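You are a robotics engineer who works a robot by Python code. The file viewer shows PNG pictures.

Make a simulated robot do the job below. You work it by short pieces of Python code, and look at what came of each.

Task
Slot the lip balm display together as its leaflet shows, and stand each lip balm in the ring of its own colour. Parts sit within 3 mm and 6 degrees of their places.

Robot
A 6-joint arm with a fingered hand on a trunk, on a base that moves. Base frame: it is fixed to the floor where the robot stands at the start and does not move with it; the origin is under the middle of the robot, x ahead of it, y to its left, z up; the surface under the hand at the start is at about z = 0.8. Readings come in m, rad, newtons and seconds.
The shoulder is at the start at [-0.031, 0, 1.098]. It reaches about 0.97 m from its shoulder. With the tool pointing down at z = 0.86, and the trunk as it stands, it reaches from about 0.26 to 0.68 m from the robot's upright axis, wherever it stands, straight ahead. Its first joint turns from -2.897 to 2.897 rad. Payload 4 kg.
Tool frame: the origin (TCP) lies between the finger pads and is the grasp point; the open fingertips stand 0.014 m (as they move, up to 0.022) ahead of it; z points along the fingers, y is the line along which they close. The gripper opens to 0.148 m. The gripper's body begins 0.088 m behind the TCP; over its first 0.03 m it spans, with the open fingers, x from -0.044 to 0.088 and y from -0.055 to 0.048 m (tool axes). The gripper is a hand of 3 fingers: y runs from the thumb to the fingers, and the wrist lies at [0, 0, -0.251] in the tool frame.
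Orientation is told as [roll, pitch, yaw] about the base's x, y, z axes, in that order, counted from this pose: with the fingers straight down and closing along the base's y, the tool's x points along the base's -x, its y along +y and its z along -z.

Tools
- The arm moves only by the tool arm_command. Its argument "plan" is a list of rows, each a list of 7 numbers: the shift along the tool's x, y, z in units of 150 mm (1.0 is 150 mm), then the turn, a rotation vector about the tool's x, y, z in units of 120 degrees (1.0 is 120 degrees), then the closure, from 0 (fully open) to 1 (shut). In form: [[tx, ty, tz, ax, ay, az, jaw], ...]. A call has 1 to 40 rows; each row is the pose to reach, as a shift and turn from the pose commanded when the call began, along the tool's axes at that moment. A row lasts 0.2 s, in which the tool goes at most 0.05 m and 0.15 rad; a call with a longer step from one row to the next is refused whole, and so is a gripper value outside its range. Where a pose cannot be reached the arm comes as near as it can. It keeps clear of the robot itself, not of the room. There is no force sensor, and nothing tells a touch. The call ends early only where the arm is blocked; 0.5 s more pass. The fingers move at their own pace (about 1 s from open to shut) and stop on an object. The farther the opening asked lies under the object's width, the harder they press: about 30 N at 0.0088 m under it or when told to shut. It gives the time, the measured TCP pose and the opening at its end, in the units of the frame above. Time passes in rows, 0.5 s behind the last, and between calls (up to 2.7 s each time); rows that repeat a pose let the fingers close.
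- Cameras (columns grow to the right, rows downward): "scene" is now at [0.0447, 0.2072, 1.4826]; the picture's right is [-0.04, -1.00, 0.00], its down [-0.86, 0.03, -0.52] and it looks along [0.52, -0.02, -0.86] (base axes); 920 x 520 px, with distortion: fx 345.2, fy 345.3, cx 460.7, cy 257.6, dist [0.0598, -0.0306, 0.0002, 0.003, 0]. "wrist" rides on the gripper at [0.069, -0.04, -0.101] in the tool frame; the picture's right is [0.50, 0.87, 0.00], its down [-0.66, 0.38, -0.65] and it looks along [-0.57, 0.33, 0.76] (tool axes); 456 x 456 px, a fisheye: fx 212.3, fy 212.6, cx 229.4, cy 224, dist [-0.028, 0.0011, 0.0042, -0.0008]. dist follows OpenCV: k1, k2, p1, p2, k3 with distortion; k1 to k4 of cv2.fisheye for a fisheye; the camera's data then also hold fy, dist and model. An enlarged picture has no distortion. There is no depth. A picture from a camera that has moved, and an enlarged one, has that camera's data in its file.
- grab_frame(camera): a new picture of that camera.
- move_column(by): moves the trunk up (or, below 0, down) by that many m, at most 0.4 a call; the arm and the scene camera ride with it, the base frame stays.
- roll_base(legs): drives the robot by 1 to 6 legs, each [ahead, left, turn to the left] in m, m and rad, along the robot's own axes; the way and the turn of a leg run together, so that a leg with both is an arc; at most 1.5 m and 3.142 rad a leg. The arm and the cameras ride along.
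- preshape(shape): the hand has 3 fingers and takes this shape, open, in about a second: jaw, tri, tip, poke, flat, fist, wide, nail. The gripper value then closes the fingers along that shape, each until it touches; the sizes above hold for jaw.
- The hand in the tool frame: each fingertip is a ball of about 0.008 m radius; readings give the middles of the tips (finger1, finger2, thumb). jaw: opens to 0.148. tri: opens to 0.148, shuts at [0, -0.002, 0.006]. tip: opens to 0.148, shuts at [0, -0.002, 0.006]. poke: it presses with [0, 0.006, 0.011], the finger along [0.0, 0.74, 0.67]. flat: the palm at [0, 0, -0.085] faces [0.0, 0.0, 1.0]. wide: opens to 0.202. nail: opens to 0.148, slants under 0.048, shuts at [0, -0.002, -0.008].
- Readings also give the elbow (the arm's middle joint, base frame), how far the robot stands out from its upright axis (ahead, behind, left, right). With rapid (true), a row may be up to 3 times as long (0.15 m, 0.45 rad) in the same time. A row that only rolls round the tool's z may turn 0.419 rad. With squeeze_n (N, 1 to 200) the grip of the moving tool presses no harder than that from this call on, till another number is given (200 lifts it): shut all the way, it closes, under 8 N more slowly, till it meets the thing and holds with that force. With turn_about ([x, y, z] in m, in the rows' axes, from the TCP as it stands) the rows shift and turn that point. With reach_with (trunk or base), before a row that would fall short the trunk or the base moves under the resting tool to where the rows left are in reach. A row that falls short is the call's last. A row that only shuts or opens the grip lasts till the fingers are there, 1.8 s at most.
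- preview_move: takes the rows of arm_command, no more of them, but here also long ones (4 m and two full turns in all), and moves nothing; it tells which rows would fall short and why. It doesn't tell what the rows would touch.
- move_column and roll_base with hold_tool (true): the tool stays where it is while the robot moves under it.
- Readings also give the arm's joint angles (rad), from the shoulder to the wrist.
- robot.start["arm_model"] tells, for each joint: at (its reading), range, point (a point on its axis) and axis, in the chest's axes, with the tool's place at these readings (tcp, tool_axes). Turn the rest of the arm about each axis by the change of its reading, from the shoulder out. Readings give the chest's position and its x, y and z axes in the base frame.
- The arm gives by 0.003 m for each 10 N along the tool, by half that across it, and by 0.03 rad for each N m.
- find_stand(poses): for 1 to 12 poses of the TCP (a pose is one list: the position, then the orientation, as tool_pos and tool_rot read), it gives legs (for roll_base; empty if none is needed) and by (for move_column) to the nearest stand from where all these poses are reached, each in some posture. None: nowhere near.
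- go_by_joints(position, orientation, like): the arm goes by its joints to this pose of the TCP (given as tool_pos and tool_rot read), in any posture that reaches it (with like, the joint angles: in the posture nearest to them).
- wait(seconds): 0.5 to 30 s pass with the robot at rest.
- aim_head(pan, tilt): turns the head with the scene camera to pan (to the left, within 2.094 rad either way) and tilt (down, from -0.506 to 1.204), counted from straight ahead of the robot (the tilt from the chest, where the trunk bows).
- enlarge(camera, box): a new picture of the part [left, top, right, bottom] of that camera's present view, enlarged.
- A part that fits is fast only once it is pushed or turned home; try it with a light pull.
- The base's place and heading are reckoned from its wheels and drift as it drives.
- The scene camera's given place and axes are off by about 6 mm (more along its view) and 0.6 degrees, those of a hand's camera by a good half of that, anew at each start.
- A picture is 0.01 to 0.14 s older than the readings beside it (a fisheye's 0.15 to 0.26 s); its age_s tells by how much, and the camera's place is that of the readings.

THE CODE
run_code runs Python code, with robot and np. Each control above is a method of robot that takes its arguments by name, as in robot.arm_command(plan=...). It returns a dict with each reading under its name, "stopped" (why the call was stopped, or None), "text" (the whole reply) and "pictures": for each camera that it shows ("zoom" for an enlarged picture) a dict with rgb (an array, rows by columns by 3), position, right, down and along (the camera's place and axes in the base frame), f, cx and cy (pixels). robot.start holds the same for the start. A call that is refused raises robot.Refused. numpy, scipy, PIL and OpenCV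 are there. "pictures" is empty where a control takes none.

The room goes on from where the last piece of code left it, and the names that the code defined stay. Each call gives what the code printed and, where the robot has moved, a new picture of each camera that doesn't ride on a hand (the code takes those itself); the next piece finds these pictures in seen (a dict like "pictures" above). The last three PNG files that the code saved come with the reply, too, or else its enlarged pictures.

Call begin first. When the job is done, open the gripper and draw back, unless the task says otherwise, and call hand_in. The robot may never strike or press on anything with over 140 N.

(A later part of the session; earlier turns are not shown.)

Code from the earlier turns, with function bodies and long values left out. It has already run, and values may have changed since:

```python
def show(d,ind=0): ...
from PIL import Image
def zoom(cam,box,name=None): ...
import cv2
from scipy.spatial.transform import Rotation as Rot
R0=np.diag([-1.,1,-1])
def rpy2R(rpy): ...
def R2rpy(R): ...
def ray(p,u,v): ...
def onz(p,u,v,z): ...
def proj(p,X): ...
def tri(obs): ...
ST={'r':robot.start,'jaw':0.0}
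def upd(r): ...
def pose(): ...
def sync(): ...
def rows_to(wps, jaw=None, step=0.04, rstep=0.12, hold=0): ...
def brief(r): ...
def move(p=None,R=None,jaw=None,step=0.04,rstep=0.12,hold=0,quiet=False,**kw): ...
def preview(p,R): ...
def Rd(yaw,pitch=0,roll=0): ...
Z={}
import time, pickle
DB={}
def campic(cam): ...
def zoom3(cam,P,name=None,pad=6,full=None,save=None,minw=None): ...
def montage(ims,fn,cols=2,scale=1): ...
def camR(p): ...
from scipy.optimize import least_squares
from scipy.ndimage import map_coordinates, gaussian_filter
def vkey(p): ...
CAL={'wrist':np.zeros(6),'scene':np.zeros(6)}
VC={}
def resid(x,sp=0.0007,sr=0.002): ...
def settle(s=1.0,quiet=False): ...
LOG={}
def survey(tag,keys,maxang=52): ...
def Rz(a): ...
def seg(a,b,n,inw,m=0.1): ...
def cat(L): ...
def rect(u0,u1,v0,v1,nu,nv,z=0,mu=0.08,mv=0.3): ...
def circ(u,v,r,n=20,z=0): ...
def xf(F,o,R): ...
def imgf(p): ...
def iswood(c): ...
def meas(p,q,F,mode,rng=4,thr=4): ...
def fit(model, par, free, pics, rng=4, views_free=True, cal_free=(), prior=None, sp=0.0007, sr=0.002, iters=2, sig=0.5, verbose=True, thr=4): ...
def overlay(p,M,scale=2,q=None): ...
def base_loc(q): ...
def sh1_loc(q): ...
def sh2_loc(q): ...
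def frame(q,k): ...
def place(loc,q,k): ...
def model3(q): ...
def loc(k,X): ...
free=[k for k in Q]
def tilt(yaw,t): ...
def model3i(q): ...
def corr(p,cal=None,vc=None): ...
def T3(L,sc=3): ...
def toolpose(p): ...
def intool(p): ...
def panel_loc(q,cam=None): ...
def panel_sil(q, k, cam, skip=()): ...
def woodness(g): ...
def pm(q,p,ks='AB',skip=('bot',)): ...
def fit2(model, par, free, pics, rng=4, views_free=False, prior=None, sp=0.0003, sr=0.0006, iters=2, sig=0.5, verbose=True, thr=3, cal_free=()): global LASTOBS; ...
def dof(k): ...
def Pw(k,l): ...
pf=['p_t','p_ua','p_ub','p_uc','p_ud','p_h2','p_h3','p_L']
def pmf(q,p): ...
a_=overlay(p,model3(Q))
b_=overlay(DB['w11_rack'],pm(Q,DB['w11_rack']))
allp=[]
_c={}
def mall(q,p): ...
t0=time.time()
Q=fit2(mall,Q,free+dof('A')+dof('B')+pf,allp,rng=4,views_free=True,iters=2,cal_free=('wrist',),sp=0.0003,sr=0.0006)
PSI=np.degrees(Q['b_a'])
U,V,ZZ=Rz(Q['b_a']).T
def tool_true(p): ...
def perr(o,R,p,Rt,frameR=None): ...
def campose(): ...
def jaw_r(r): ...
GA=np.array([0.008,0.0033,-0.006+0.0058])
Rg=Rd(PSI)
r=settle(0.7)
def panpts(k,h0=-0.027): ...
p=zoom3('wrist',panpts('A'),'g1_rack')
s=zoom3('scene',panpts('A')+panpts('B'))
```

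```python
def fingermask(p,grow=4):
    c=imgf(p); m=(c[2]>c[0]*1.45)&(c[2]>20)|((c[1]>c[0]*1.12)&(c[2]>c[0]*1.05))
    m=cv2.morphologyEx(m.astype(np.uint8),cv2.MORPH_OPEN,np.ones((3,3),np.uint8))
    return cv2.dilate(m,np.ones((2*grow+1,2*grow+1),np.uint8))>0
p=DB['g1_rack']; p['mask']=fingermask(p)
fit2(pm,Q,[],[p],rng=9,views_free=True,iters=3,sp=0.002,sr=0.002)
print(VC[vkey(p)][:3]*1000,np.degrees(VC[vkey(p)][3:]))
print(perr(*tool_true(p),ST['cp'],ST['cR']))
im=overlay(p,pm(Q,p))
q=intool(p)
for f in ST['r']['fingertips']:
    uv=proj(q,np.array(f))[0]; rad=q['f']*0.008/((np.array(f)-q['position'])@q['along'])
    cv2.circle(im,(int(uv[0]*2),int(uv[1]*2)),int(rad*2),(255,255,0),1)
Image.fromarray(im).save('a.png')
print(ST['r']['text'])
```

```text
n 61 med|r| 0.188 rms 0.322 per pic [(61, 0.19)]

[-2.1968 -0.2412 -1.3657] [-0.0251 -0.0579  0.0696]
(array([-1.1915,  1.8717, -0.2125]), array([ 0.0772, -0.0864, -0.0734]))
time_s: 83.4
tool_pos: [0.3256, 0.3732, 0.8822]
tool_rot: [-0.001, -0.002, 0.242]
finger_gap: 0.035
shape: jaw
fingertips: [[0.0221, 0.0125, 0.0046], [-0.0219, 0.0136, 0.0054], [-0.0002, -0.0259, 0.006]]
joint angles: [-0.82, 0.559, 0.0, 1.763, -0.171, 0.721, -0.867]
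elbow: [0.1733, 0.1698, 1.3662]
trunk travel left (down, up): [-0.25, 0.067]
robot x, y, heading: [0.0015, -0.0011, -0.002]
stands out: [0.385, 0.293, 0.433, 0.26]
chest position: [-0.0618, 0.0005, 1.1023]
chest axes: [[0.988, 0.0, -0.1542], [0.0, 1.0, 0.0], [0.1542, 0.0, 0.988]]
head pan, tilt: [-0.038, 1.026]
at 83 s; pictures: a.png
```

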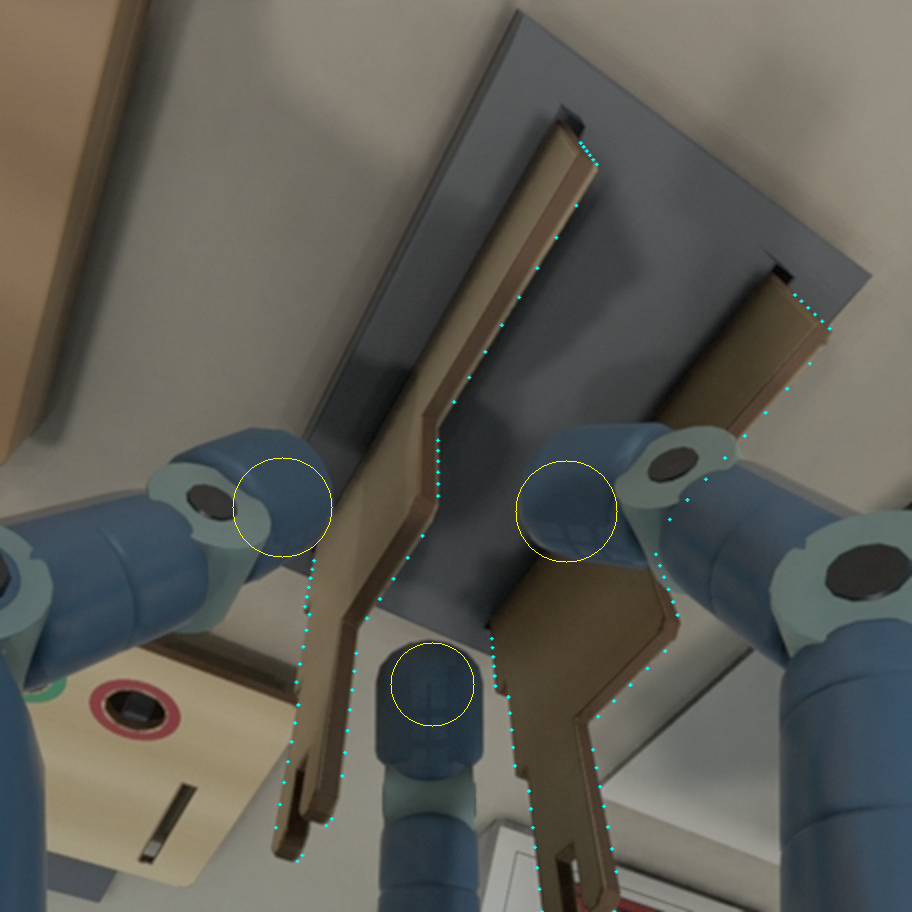

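```python
def setcmd(o,R): ST['cp'],ST['cR']=np.array(o,float).copy(),R.copy()
def vfix(model,P,name=None,rng=8,apply=True,pad=6,quiet=False,extra=()):
    p=zoom3('wrist',P,name,pad=pad); p['mask']=fingermask(p)
    ps=[p]
    for PP_ in extra:
        e=zoom3('wrist',PP_,pad=pad); e['mask']=fingermask(e); ps.append(e)
    # start from commanded pose
    o,R=toolpose(p); c=corr(p,vc=np.zeros(6))['position']; dR=ST['cR']@R.T
    VC[vkey(p)]=np.concatenate([ST['cp']-c-dR@(o-c),Rot.from_matrix(dR).as_rotvec()])*0.7
    fit2(model,Q,[],ps,rng=rng,views_free=True,iters=3,sp=0.0015,sr=0.002,verbose=not quiet)
    o,R=tool_true(p); e=perr(o,R,ST['cp'],ST['cR'])
    print('vision-cmd mm',np.round(e[0],2),'deg',np.round(e[1],2),'| corr',np.round(VC[vkey(p)][:3]*1000,2),np.round(np.degrees(VC[vkey(p)][3:]),2))
    if apply: setcmd(o,R)
    return p
setcmd(*tool_true(p))
move(Pw('A',GA+[0,0,0.02]),Rg,step=0.01,quiet=True); settle(0.7)
p=vfix(pm,panpts('A')+panpts('B')[:3],'g2',apply=False)
move(Pw('A',GA),Rg,step=0.01,quiet=True); settle(0.7)
p2=vfix(pm,panpts('A')+panpts('B')[:3],'g3',apply=False)
montage([overlay(p,pm(Q,p)),overlay(p2,pm(Q,p2))],'a.png',2,0.8)
```

```text
settled [0.328, 0.3715, 0.8623] [-0.06 -0.11 13.87] gap 0.035 err mm [ 0.98 -0.36  0.99] deg [-0.03 -0.12 -0.03]
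n 56 med|r| 0.171 rms 0.423 per pic [(56, 0.17)]

vision-cmd mm [ 1.12 -0.01  0.14] deg [ 0.03 -0.07 -0.05] | corr [-0.64  0.97 -1.25] [ 0.03 -0.01 -0.01]
settled [0.3285, 0.3704, 0.8422] [-0.06 -0.11 13.87] gap 0.035 err mm [ 1.46 -1.48  0.89] deg [-0.03 -0.12 -0.03]
n 51 med|r| 0.254 rms 0.486 per pic [(51, 0.25)]

vision-cmd mm [ 0.28  0.33 -0.16] deg [ 0.01  0.02 -0.05] | corr [-0.98  0.69 -0.84] [ 0.01 -0.08  0.05]
at 86 s; pictures: scene, a.png
```

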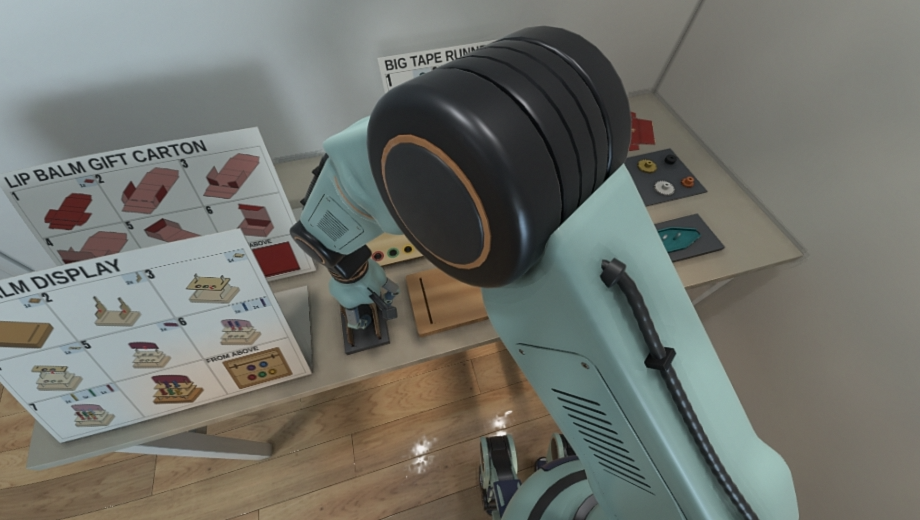

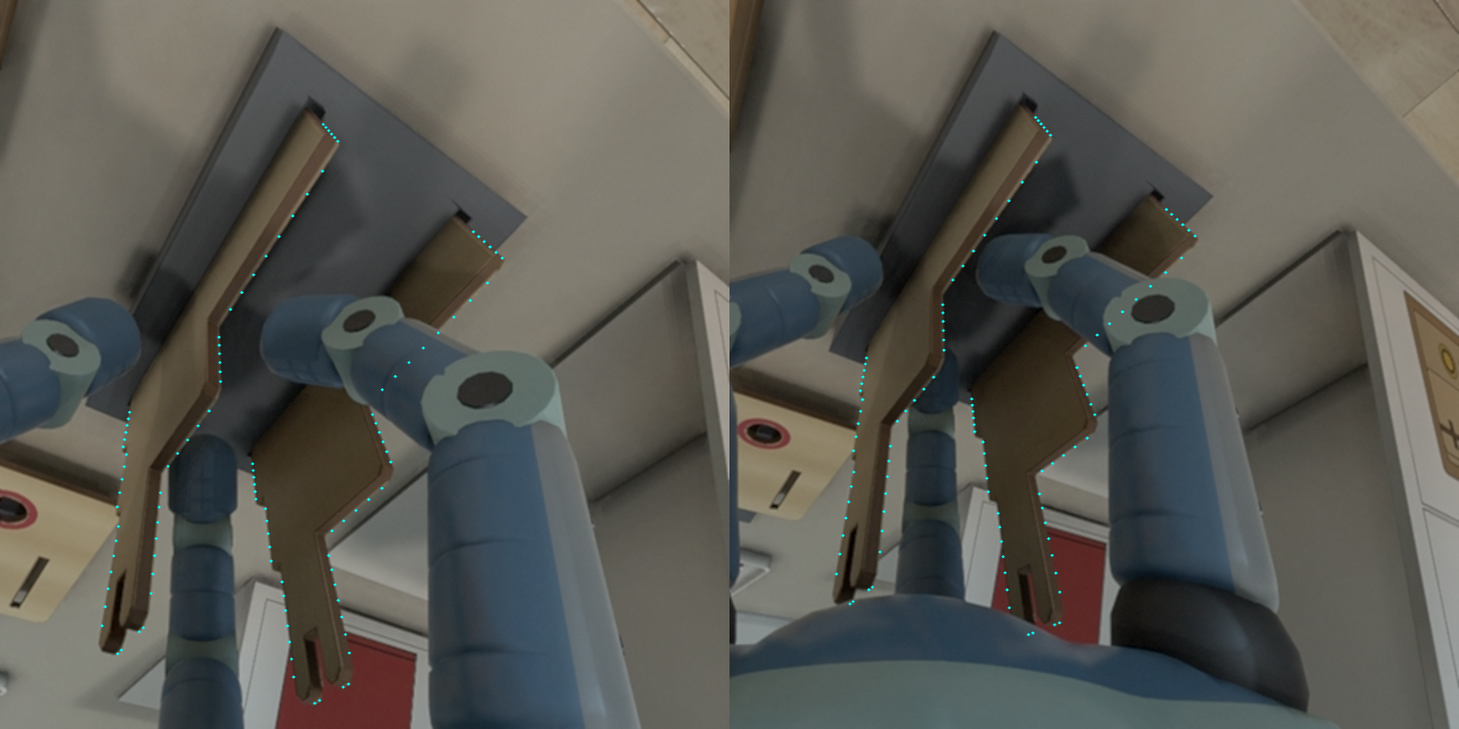

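```python
def grip(j,n=1,**kw):
    r=upd(robot.arm_command(plan=[[0,0,0,0,0,0,float(j)]]*n,**kw)); ST['jaw']=j
    r=settle(0.5,True); print('jaw',j,'gap',r['finger_gap'],np.round(np.array(r['fingertips'])*1000,1).tolist(),r['tool_pos'])
    return r
grip(0.9)
p1=zoom3('wrist',panpts('A'))
grip(1.0,squeeze_n=25)
p2=zoom3('wrist',panpts('A')+panpts('B')[:3]); p2['mask']=fingermask(p2)
VC[vkey(p2)]=VC[vkey(DB['g3'])].copy()
montage([overlay(p1,{}),overlay(p2,pm(Q,p2))],'a.png',2,0.8)
```

```text
jaw 0.9 gap 0.0144 [[12.9, 8.4, 5.3], [-14.1, 8.8, 6.2], [-0.2, -16.7, 6.1]] [0.3285, 0.3704, 0.8422]
jaw 1.0 gap 0.0044 [[5.0, 4.5, 3.6], [-5.4, 4.5, 5.4], [0.3, -8.9, 4.5]] [0.3286, 0.37, 0.8421]
at 89 s; pictures: scene, a.png
```

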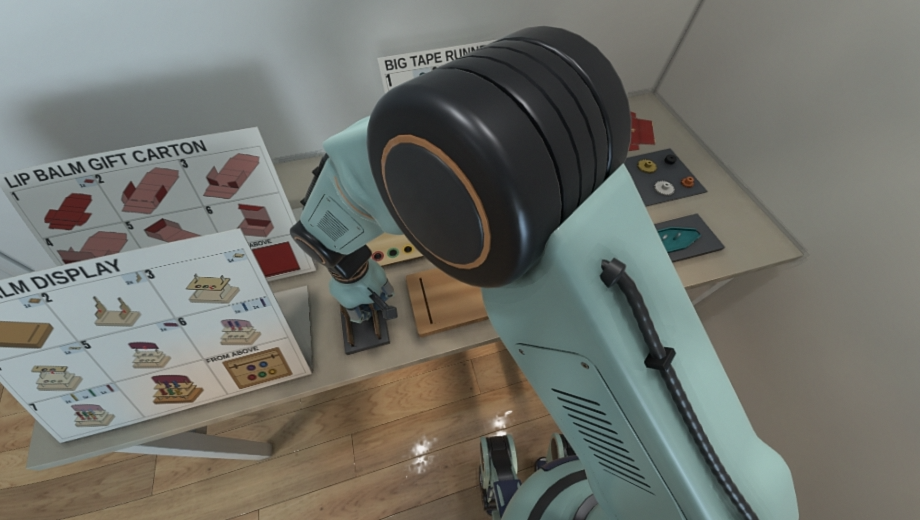

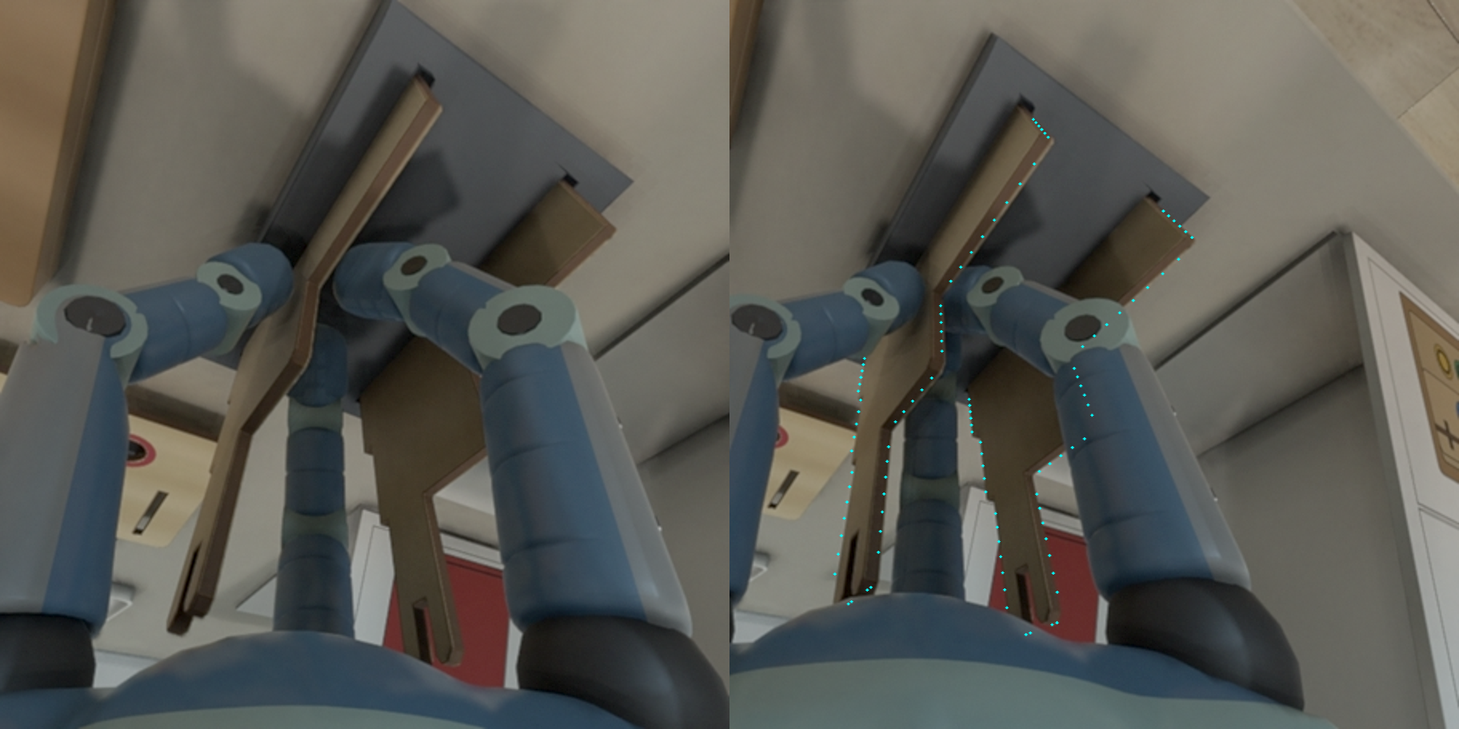

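```python
move(ST['cp']+[0,0,0.02]-0.0007*V,step=0.005,quiet=True)
move(ST['cp']+[0,0,0.03],step=0.01,quiet=True); r=settle(0.7); print(r['fingertips'])
d=np.array([0,0,0.05])
p=zoom3('wrist',[x+d for x in panpts('A',-0.045)],'h1')
s=zoom3('scene',[x+d for x in panpts('A',-0.045)]+panpts('A'))
montage([overlay(p,{}),overlay(s,{},1)],'a.png',2,0.8)
```

```text
settled [0.3299, 0.3696, 0.8918] [-0.06  0.   13.81] gap 0.0044 err mm [ 2.69 -1.6   0.49] deg [-0.06 -0.01 -0.08]
[[0.005, 0.0045, 0.0036], [-0.0054, 0.0045, 0.0054], [0.0003, -0.0089, 0.0045]]
at 92 s; pictures: scene, a.png
```

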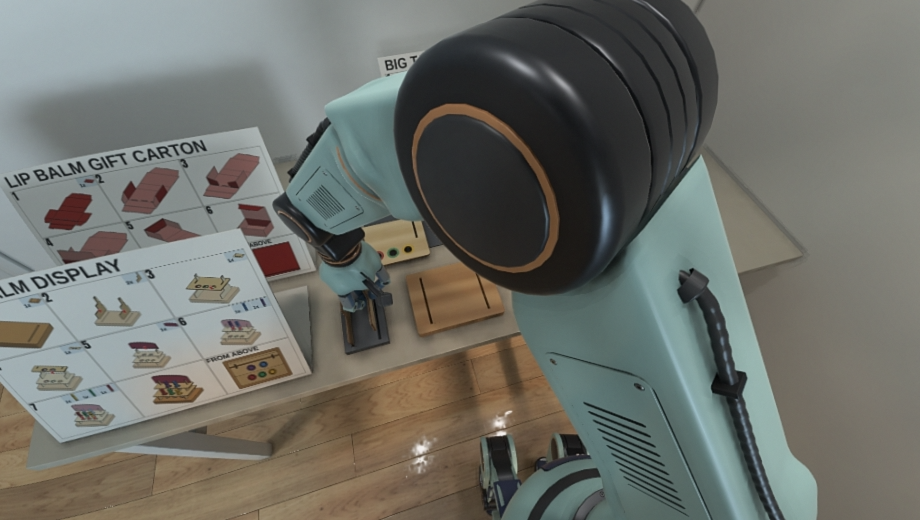

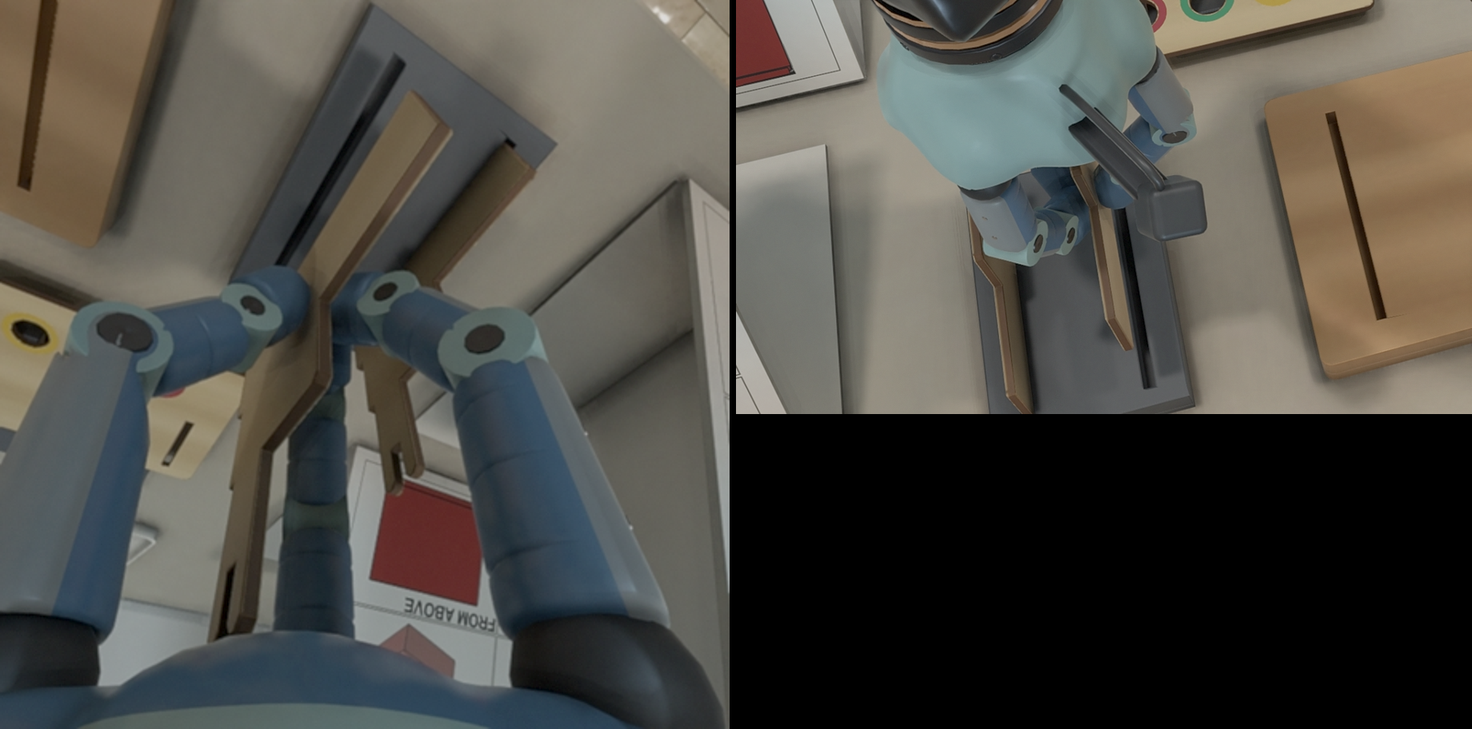

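```python
for k in Z: Z[k]=dict(Z[k],cam='scene',t=3.3)
sp_=[Z['s_all'],Z['s_rack'],Z['s_shelf']]
# coarse init from picked points
pk=[(Z['s_all'],387,292,Pw('b',[Q['b_sl']/2,Q['b_sp']/2,0])),(Z['s_all'],416,404,Pw('b',[-Q['b_sl']/2,Q['b_sp']/2,0])),(Z['s_all'],519,259,Pw('b',[Q['b_sl']/2,-Q['b_sp']/2,0])),(Z['s_all'],557,367,Pw('b',[-Q['b_sl']/2,-Q['b_sp']/2,0])),
 (Z['s_all'],282,237,Pw('s1',[Q['s1_ru'],Q['s1_rv'],0])),(Z['s_all'],554,159,Pw('s2',[Q['s2_ru'],-Q['s2_rv'],0]))]
s=least_squares(lambda c:np.concatenate([proj(corr(p,c),X)[0]-[u,v] for p,u,v,X in pk]+[c[:3]/0.006,c[3:]/0.01]),np.zeros(6),x_scale=1e-3)
CAL['scene']=s.x; print(s.x[:3]*1000,np.degrees(s.x[3:]),np.abs(s.fun).max())
fit2(lambda q,p:{**model3(q),**pm(q,p)},Q,[],sp_,rng=4,cal_free=('scene',),iters=3)
print(CAL['scene'][:3]*1000,np.degrees(CAL['scene'][3:]))
move(ST['cp']+(Q['b_sp']/2-loc('b',Pw('A',[0,0,0]))[1])*V,step=0.02,quiet=True); settle(0.7)
GH=np.array([0.008,0.0022,0.0])
X=ST['cp']-Rz(Q['b_a'])@GH
Q0A={k:Q[k] for k in dof('A')}
Q.update(A_x=X[0],A_y=X[1],A_z=X[2],A_a=Q['b_a'],A_rx=0,A_ry=0,p_h0=0.038)
def shots(k,slotv):
    full=campic('wrist')
    a=zoom3('wrist',[Pw(k,l) for l in([-.055,0,-.04],[0.0,0,-.04],[-.055,0,0],[0,0,.0])]+[Pw('b',[-.055,slotv,0])],full=full)
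    b=zoom3('wrist',[Pw(k,l) for l in([.055,0,-.04],[0.0,0,0],[0,0,.03],[.025,0,.07],[.045,0,.07])],full=full)
    c=zoom3('wrist',[Pw('b',l) for l in([-.06,slotv,0],[.06,slotv,0],[-.06,slotv-.06,0],[.06,slotv-.06,0])],full=full)
    s=zoom3('scene',[Pw(k,l) for l in([-.055,0,-.04],[.055,0,-.04],[-.055,0,0],[0,0,.03])]+[Pw('b',[-.06,slotv,0]),Pw('b',[.06,slotv,0])])
    for p in(a,b,c): p['mask']=fingermask(p)
    return [a,b,c,s]
S=shots('A',0.06)
def mheld(k):
    return lambda q,p:{**place(base_loc,q,'b'),**pm(q,p,k,skip=())}
montage([overlay(p,mheld('A')(Q,p)) for p in S[:3]],'a.png',2,0.8)
Image.fromarray(overlay(S[3],mheld('A')(Q,S[3]),1)).save('b.png')
```

```text
[-0.2118 -1.5768  2.5268] [-0.061   0.2001 -0.2902] 0.7700056143859797
n 797 med|r| 0.15 rms 0.28 per pic [(404, 0.14), (140, 0.19), (253, 0.14)]

[2.255  0.878  4.3234] [ 0.0996  0.0458 -0.3789]
settled [0.3545, 0.2681, 0.8957] [-0.06  0.   13.81] gap 0.0044 err mm [ 2.14 -1.43  4.39] deg [-0.06 -0.01 -0.08]
at 95 s; pictures: scene, a.png, b.png
```

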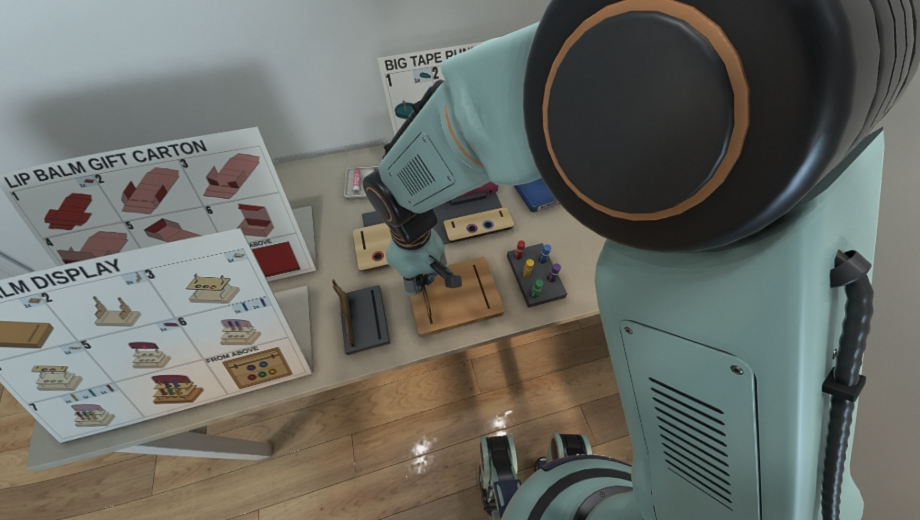

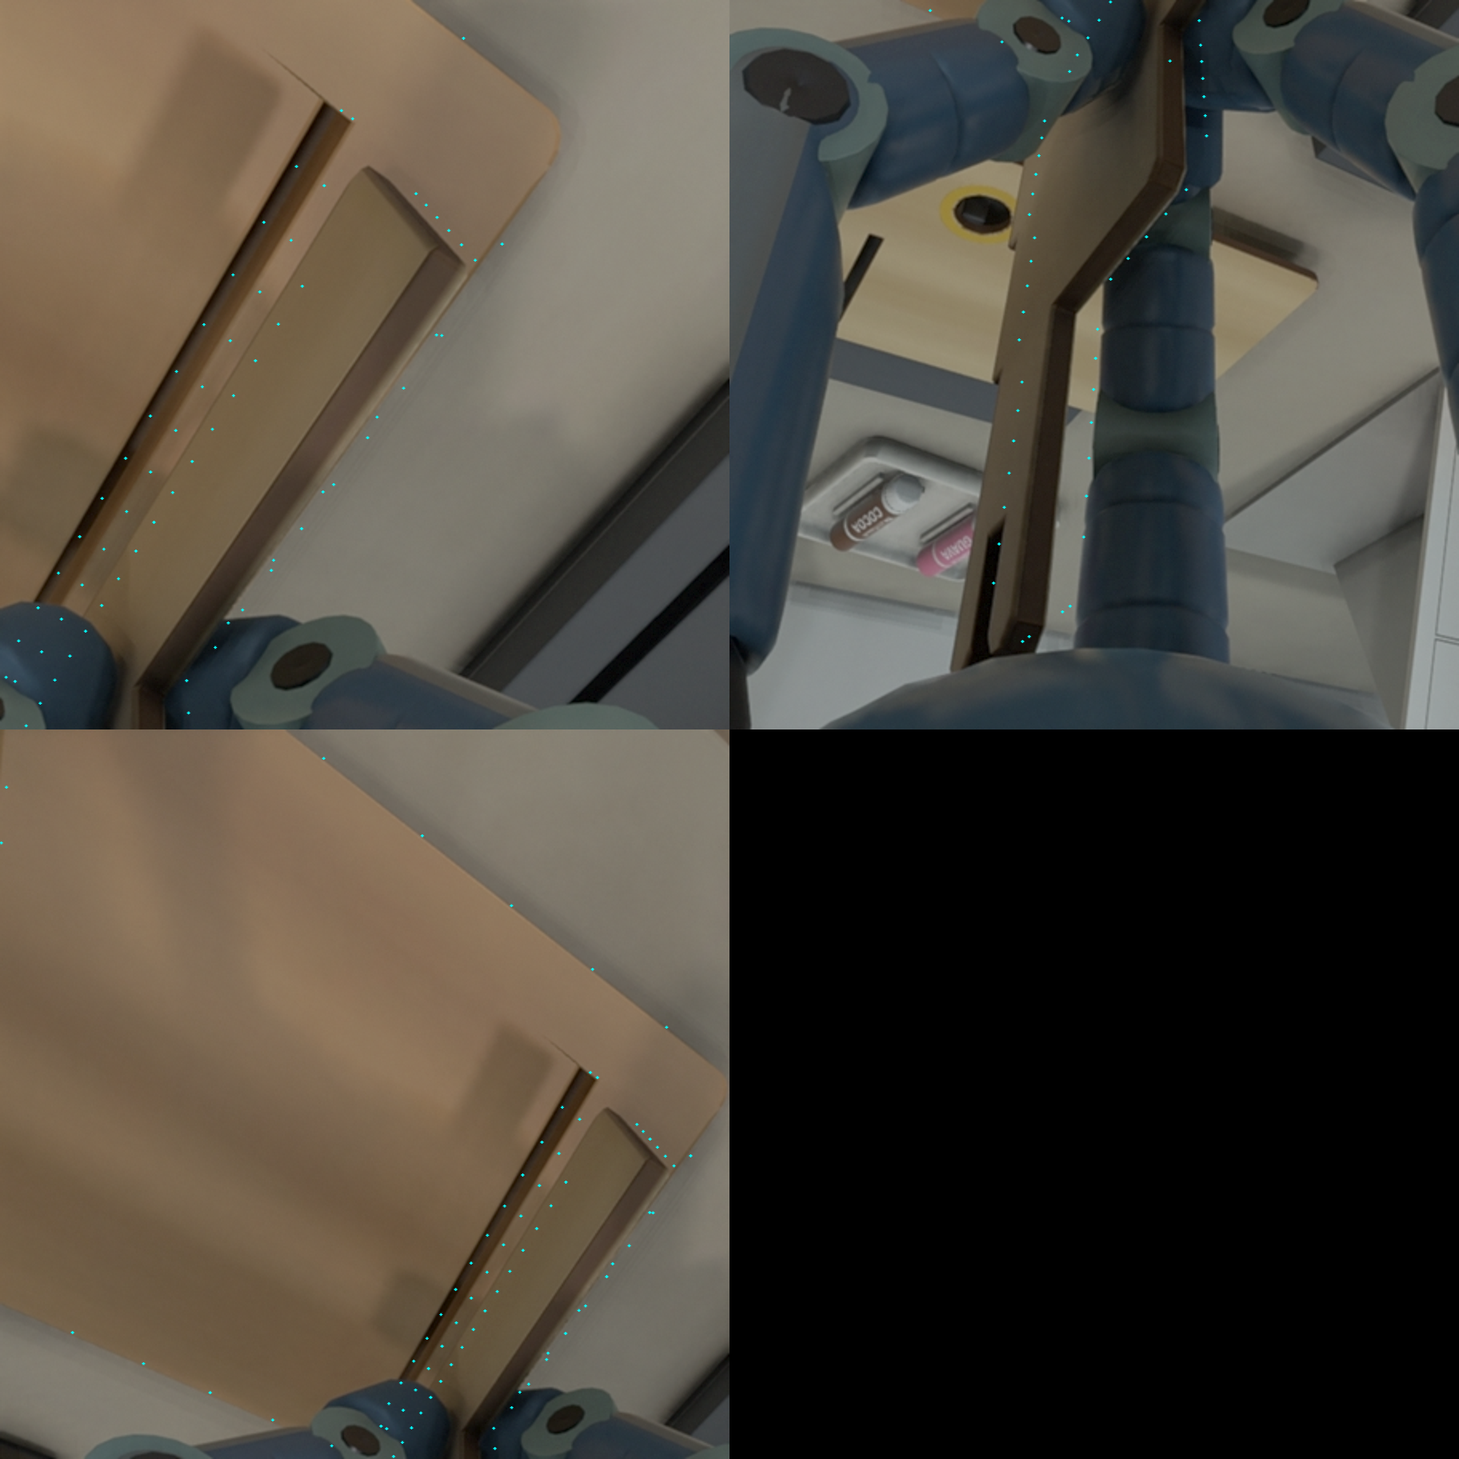

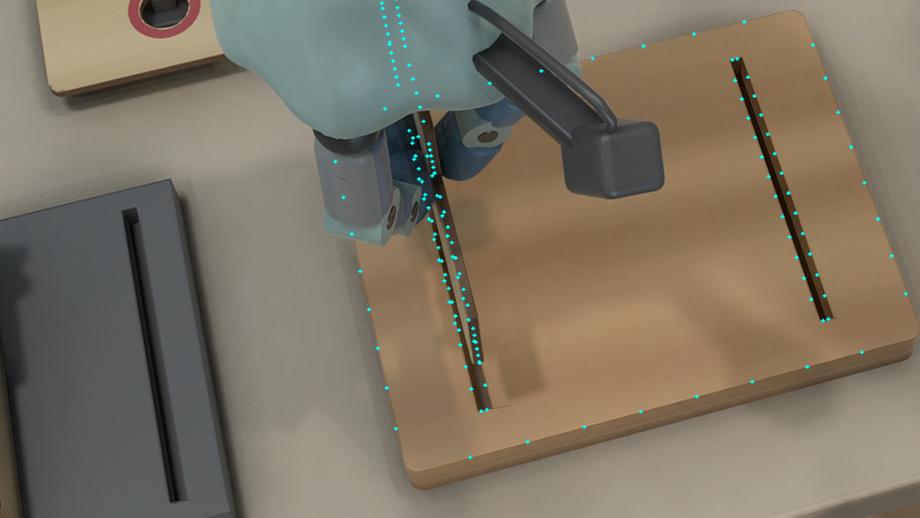

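```python
CAL['hand']=np.zeros(6)
def inhand(p):
    q=intool(p); q['cam']='hand'; q['cx']+=0.5; q['cy']+=0.5
    for k in('position','right','down','along'): q[k]=R0@q[k]
    q.pop('_R',None); return q
def held_world(k,o,R):
    oh,Rh=frame(Q,k); Rw=R@R0
    return o+Rw@oh,Rw@Rh
def setframe(k,o,R):
    a,ry,rx=Rot.from_matrix(R).as_euler('ZYX')
    Q.update({k+'_x':o[0],k+'_y':o[1],k+'_z':o[2],k+'_a':a,k+'_rx':rx,k+'_ry':ry})
DB['h1']['mask']=fingermask(DB['h1'])
HP=[inhand(DB['h1']),inhand(S[1]),inhand(S[0])]
Q.update(H_x=-0.008,H_y=-0.0022,H_z=0.0,H_a=0.,H_rx=0.,H_ry=0.)
mh=lambda q,p:pm(q,p,'H',skip=('bot',))
Q=fit2(mh,Q,dof('H'),HP[:2],rng=9,iters=3)
mh=lambda q,p:pm(q,p,'H',skip=())
Q=fit2(mh,Q,dof('H')+['p_h0'],HP[:2],rng=5,iters=3)
montage([overlay(p,mh(Q,p)) for p in HP],'a.png',2,0.8)
```

```text
n 32 med|r| 0.101 rms 0.508 per pic [(24, 0.09), (8, 0.34)]
H_x=-8.73(0.19)  H_y=-2.49(0.34)  H_z=1.36(1.45)  H_a=-0.21d(0.32)  H_rx=0.58d(0.21)  H_ry=-0.85d(0.39)
n 40 med|r| 0.12 rms 0.284 per pic [(33, 0.11), (7, 0.26)]
H_x=-8.76(0.16)  H_y=-2.58(0.28)  H_z=1.98(1.11)  H_a=0.07d(0.24)  H_rx=0.73d(0.21)  H_ry=-0.83d(0.36)  p_h0=40.41(1.01)
at 95 s; pictures: a.png
```

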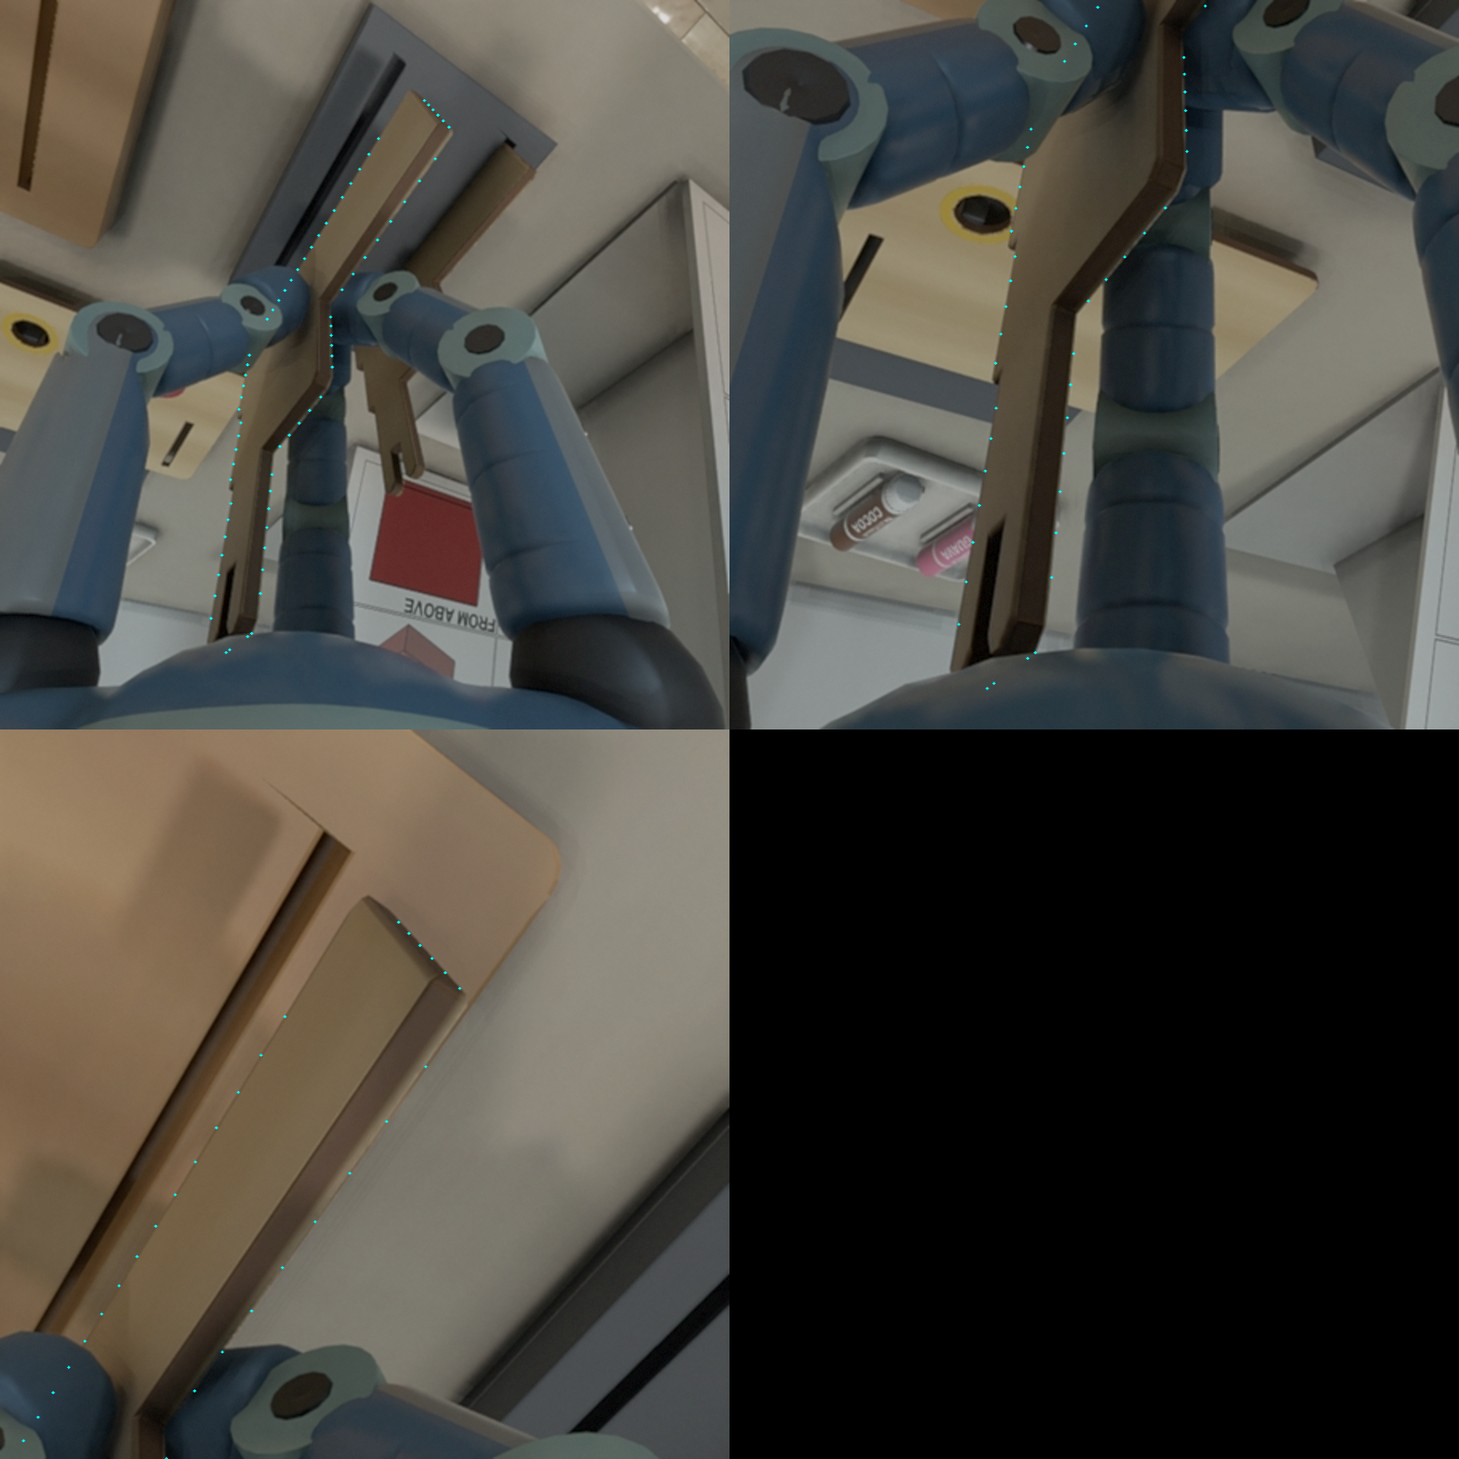

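```python
_meas0=meas
def meas(p,q,F,mode,rng=4,thr=4):
    if not(isinstance(mode,str) and mode in('sil','sil2')): return _meas0(p,q,F,mode,rng,thr)
    X,T,N=F; uv=proj(q,X); t=proj(q,X+1e-4*T)-uv; t/=np.linalg.norm(t,axis=1)[:,None]
    n=np.stack([-t[:,1],t[:,0]],1); n*=np.sign(np.sum(n*(proj(q,X+1e-4*N)-uv),1))[:,None]
    im=imgf(p); H,W=im.shape[1:]
    s=np.arange(-rng-3,rng+3.01,0.25)
    G=uv[:,None,None,:]+s[None,:,None,None]*n[:,None,None,:]+np.array([-2,-1,0,1.,2])[None,None,:,None]*t[:,None,None,:]
    ok=(G[...,0].min((1,2))>0)&(G[...,0].max((1,2))<W-1)&(G[...,1].min((1,2))>0)&(G[...,1].max((1,2))<H-1)&((X-q['position'])@q['along']>0)
    pr=np.stack([map_coordinates(im[c],[G[...,1],G[...,0]],order=1,mode='nearest').mean(2) for c in range(3)],-1)
    ch=np.log((pr[...,0]+3)/(pr[...,2]+3))
    g=np.linalg.norm(pr[:,12-4:-12+8 if False else None][:,:0],axis=-1)
    idx=np.arange(10,len(s)-10); sg=s[idx]
    gn=np.linalg.norm(pr[:,idx+2]-pr[:,idx-2],axis=-1); dch=ch[:,idx+8]-ch[:,idx-8]
    sc=gn*np.clip(dch/0.2,0,1)*(ch[:,idx+8]>0.25)*(ch[:,idx-8]<0.25)
    k=sc.argmax(1); i=np.arange(len(k))
    for _ in range(3):
        kk=np.clip(k[:,None]+np.array([-1,0,1]),0,len(sg)-1); k=kk[i,gn[i[:,None],kk].argmax(1)]
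    ok&=(sc.max(1)>thr)&(k>0)&(k<len(sg)-1)
    a,pk,b=gn[i,np.clip(k-1,0,len(sg)-1)],gn[i,k],gn[i,np.clip(k+1,0,len(sg)-1)]
    d=sg[k]+np.clip(0.25*0.5*(a-b)/np.minimum(a-2*pk+b,-1e-9),-.25,.25)
    return ok,uv+d[:,None]*n,n
def pm(q,p,ks='AB',skip=('bot',)):
    M={}
    for k in ks: M.update({n:(F,'sil',1) for n,F in panel_sil(q,k,p['position'],skip).items()})
    return M
for p in HP: p.pop('mask',None)
Q=fit2(mh,Q,dof('H')+['p_h0'],HP,rng=6,iters=3)
def resreport():
    obs,rr=LASTOBS
    for (p,o),e in zip(obs,rr):
        i=0; L=[]
        for nme,ok,uv,n,w in o: L.append(f"{nme}:{len(uv)}:{np.median(e[i:i+len(uv)]):.1f}"); i+=len(uv)
        print(round(p['f']),' '.join(L))
resreport()
montage([overlay(p,mh(Q,p)) for p in HP],'a.png',2,0.8)
```

```text
n 90 med|r| 0.264 rms 0.841 per pic [(58, 0.24), (24, 0.28), (8, 0.36)]
H_x=-8.73(0.07)  H_y=-2.60(0.05)  H_z=1.93(0.09)  H_a=-0.03d(0.08)  H_rx=0.59d(0.11)  H_ry=-0.28d(0.16)  p_h0=39.69(0.56)
274 H.front:6:-0.1 H.top1:8:-2.1 H.rise2:6:0.5 H.top2:5:0.8 H.postf:7:-0.0 H.postb:7:-0.3 H.back2:5:-0.2 H.back:1:2.7 H.tipf:2:-0.6 H.bot:11:0.0
516 H.rise2:6:0.1 H.top2:4:0.8 H.postf:5:-0.3 H.postb:7:0.2 H.tipf:2:-0.8
679 H.top1:8:0.0
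at 95 s; pictures: a.png
```

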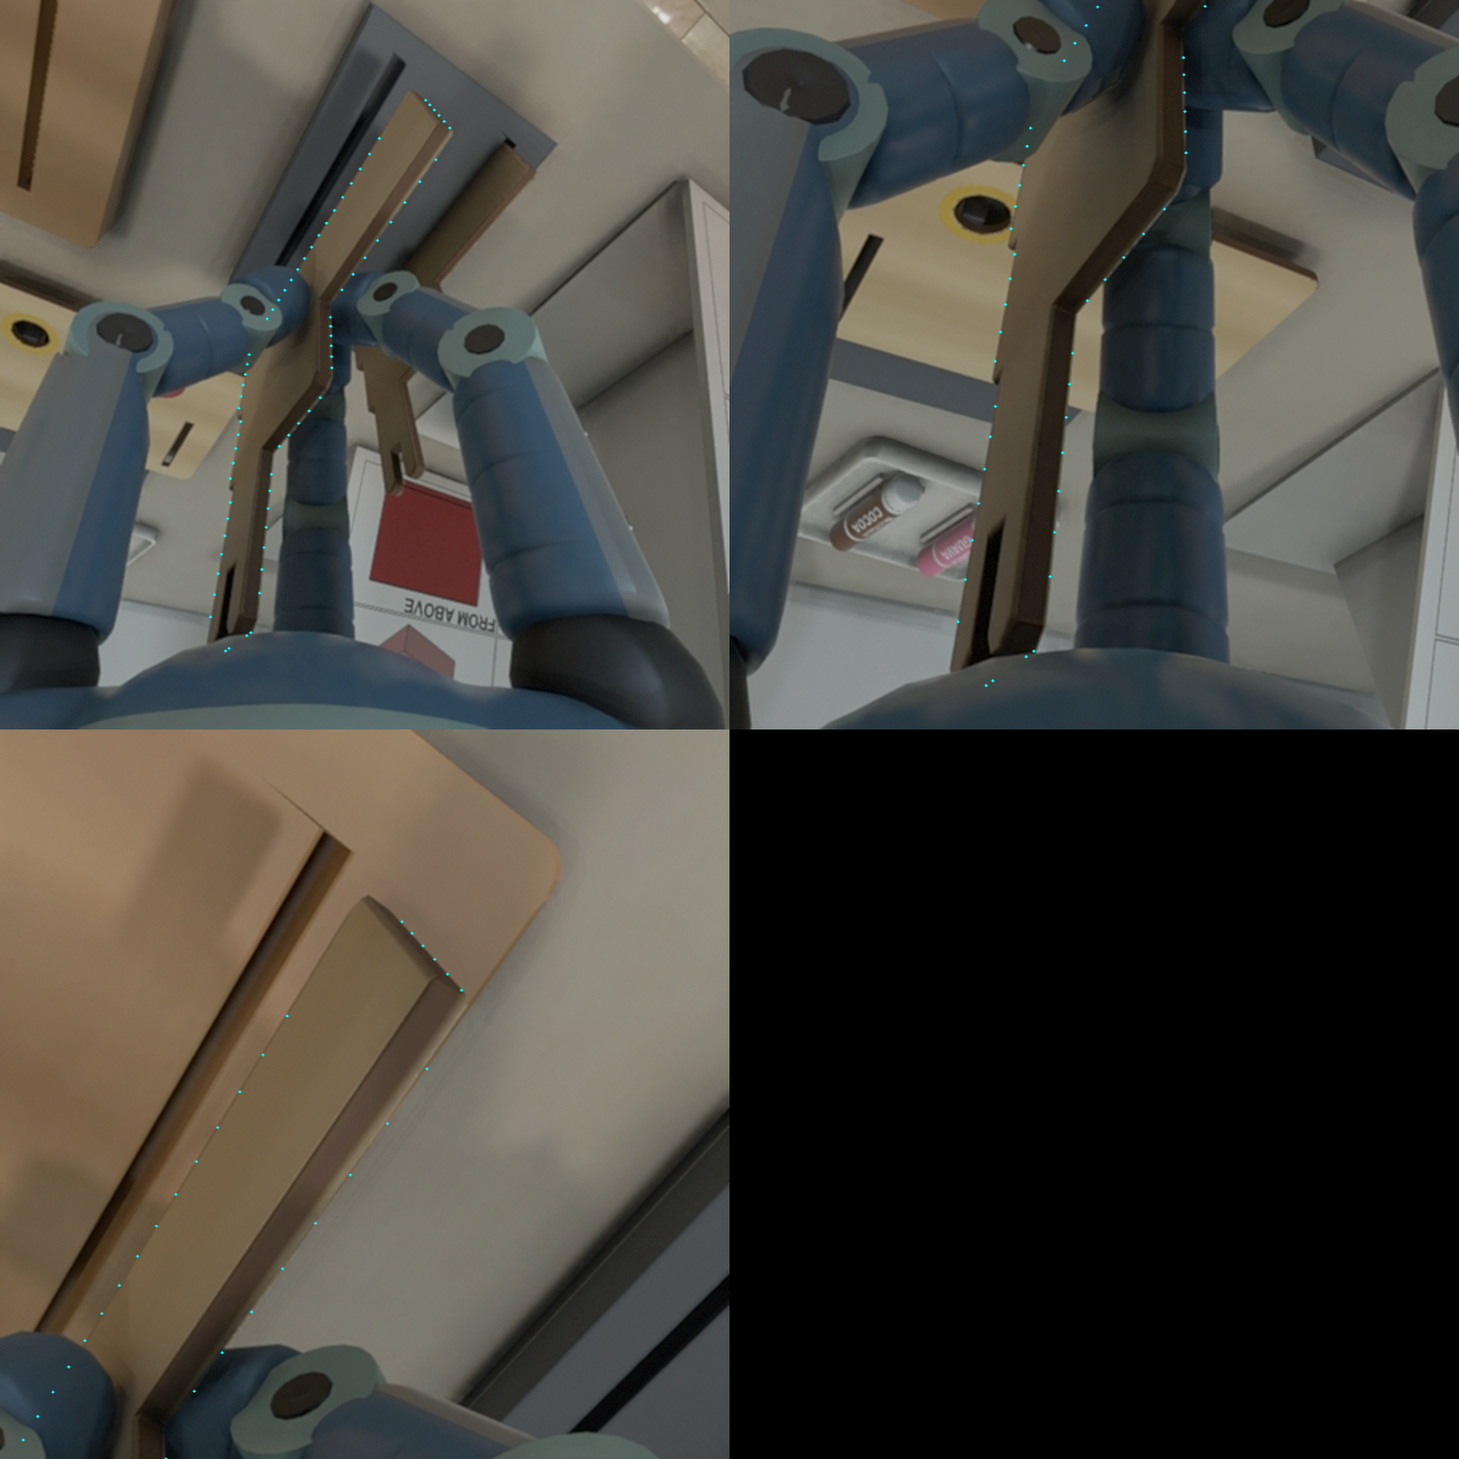

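```python
Q['p_h0']=0.040
def panel_poly():
    q=Q; P=[(q['p_u0'],-q['p_h0']),(q['p_u0'],0),(q['p_ua'],0),(q['p_ua'],q['p_h2']),(q['p_uc'],q['p_h2']),(q['p_uc'],q['p_h3']),(q['p_ud'],q['p_h3']),(q['p_ud'],q['p_h2']),(q['p_ub'],q['p_h2']),(q['p_ub'],0),(q['p_u1'],0),(q['p_u1'],-q['p_h0'])]
    return [np.array([[u,v,z] for u,z in P]) for v in(-.002,0,.002)]
def polymask(q,polys,o,R,grow=3):
    m=np.zeros(q['rgb'].shape[:2],np.uint8)
    for P in polys:
        X=P@R.T+o
        if ((X-q['position'])@q['along']).min()<0.005: continue
        cv2.fillPoly(m,[np.round(np.clip(proj(q,X),-2e4,2e4)).astype(np.int32)],1)
    return cv2.dilate(m,np.ones((2*grow+1,2*grow+1),np.uint8))>0
HELD={'polys':panel_poly(),'k':'H'}
def occl(p):
    m=fingermask(p)
    if HELD: m|=polymask(corr(inhand(p)),HELD['polys'],*frame(Q,HELD['k']))
    return m
def vfix(model,Ps,rng=8,apply=False,pad=6,quiet=True,ps=None):
    if ps is None:
        full=campic('wrist'); ps=[zoom3('wrist',P,pad=pad,full=full) for P in Ps]
    for e in ps: e['mask']=occl(e)
    p=ps[0]
    o,R=toolpose(p); c=corr(p,vc=np.zeros(6))['position']; dR=ST['cR']@R.T
    VC[vkey(p)]=np.concatenate([ST['cp']-c-dR@(o-c),Rot.from_matrix(dR).as_rotvec()])*0.8
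    fit2(model,Q,[],ps,rng=rng,views_free=True,iters=3,sp=0.003,sr=0.003,verbose=False)
    o,R=tool_true(p); e=perr(o,R,ST['cp'],ST['cR'])
    a=np.concatenate(LASTOBS[1])
    print('fix n',len(a),'med',round(np.median(np.abs(a)),2),'vision-cmd mm',np.round(e[0],2),'deg',np.round(e[1],2),'| corr',np.round(VC[vkey(p)][:3]*1000,2),np.round(np.degrees(VC[vkey(p)][3:]),2))
    if apply: setcmd(o,R)
    return ps,o,R
def base_dense(q):
    return dict(slots=(cat([rect(-q['b_sl']/2,q['b_sl']/2,s*q['b_sp']/2-q['b_sw']/2,s*q['b_sp']/2+q['b_sw']/2,30,3,0,0.03) for s in(-1,1)]),'slot',1),
                out=(rect(q['b_u0'],q['b_u1'],-q['b_w']/2,q['b_w']/2,16,20,0,.08,.08),'out',0.5))
mbase=lambda q,p:place(base_dense,q,'b')
def relb(o,R):
    ob_,Rb=frame(Q,'b'); a,ry,rx=np.degrees(Rot.from_matrix(Rb.T@R).as_euler('ZYX'))
    return np.round(Rb.T@(o-ob_)*1000,2),np.round([rx,ry,a],2)
REGB=[Pw('b',[u,v,0]) for u in(-.07,.07) for v in(-.09,.09)]
full=campic('wrist')
pw=zoom3('wrist',[Pw('b',[u,v,0]) for u in(-.04,.07) for v in(-.07,.09)],full=full)
ps,o,R=vfix(mbase,None,ps=[S[0],S[2],pw]); resreport()
setframe('A',*held_world('H',o,R)); print('panel rel base',relb(*frame(Q,'A')))
s=zoom3('scene',[Pw('A',[-.055,0,-.04]),Pw('A',[0,0,.03]),Pw('b',[-.06,.06,0])],minw=100)
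montage([overlay(p,mheld('A')(Q,p)) for p in ps],'a.png',2,0.8)
Image.fromarray(overlay(s,mheld('A')(Q,s),2)[:,400:1500]).save('b.png')
```

```text
fix n 258 med 0.12 vision-cmd mm [ 0.82 -1.15  2.3 ] deg [ 0.12  0.03 -0.13] | corr [-0.4   1.03 -0.44] [0.08 0.05 0.03]
679 b.slots:52:-0.1 b.out:4:-0.5
424 b.slots:52:-0.0 b.out:18:-0.2
175 b.slots:96:-0.1 b.out:36:-0.1
panel rel base (array([-0.01, 59.15, 77.02]), array([ 0.71, -0.26, -0.17]))
at 95 s; pictures: a.png, b.png
```

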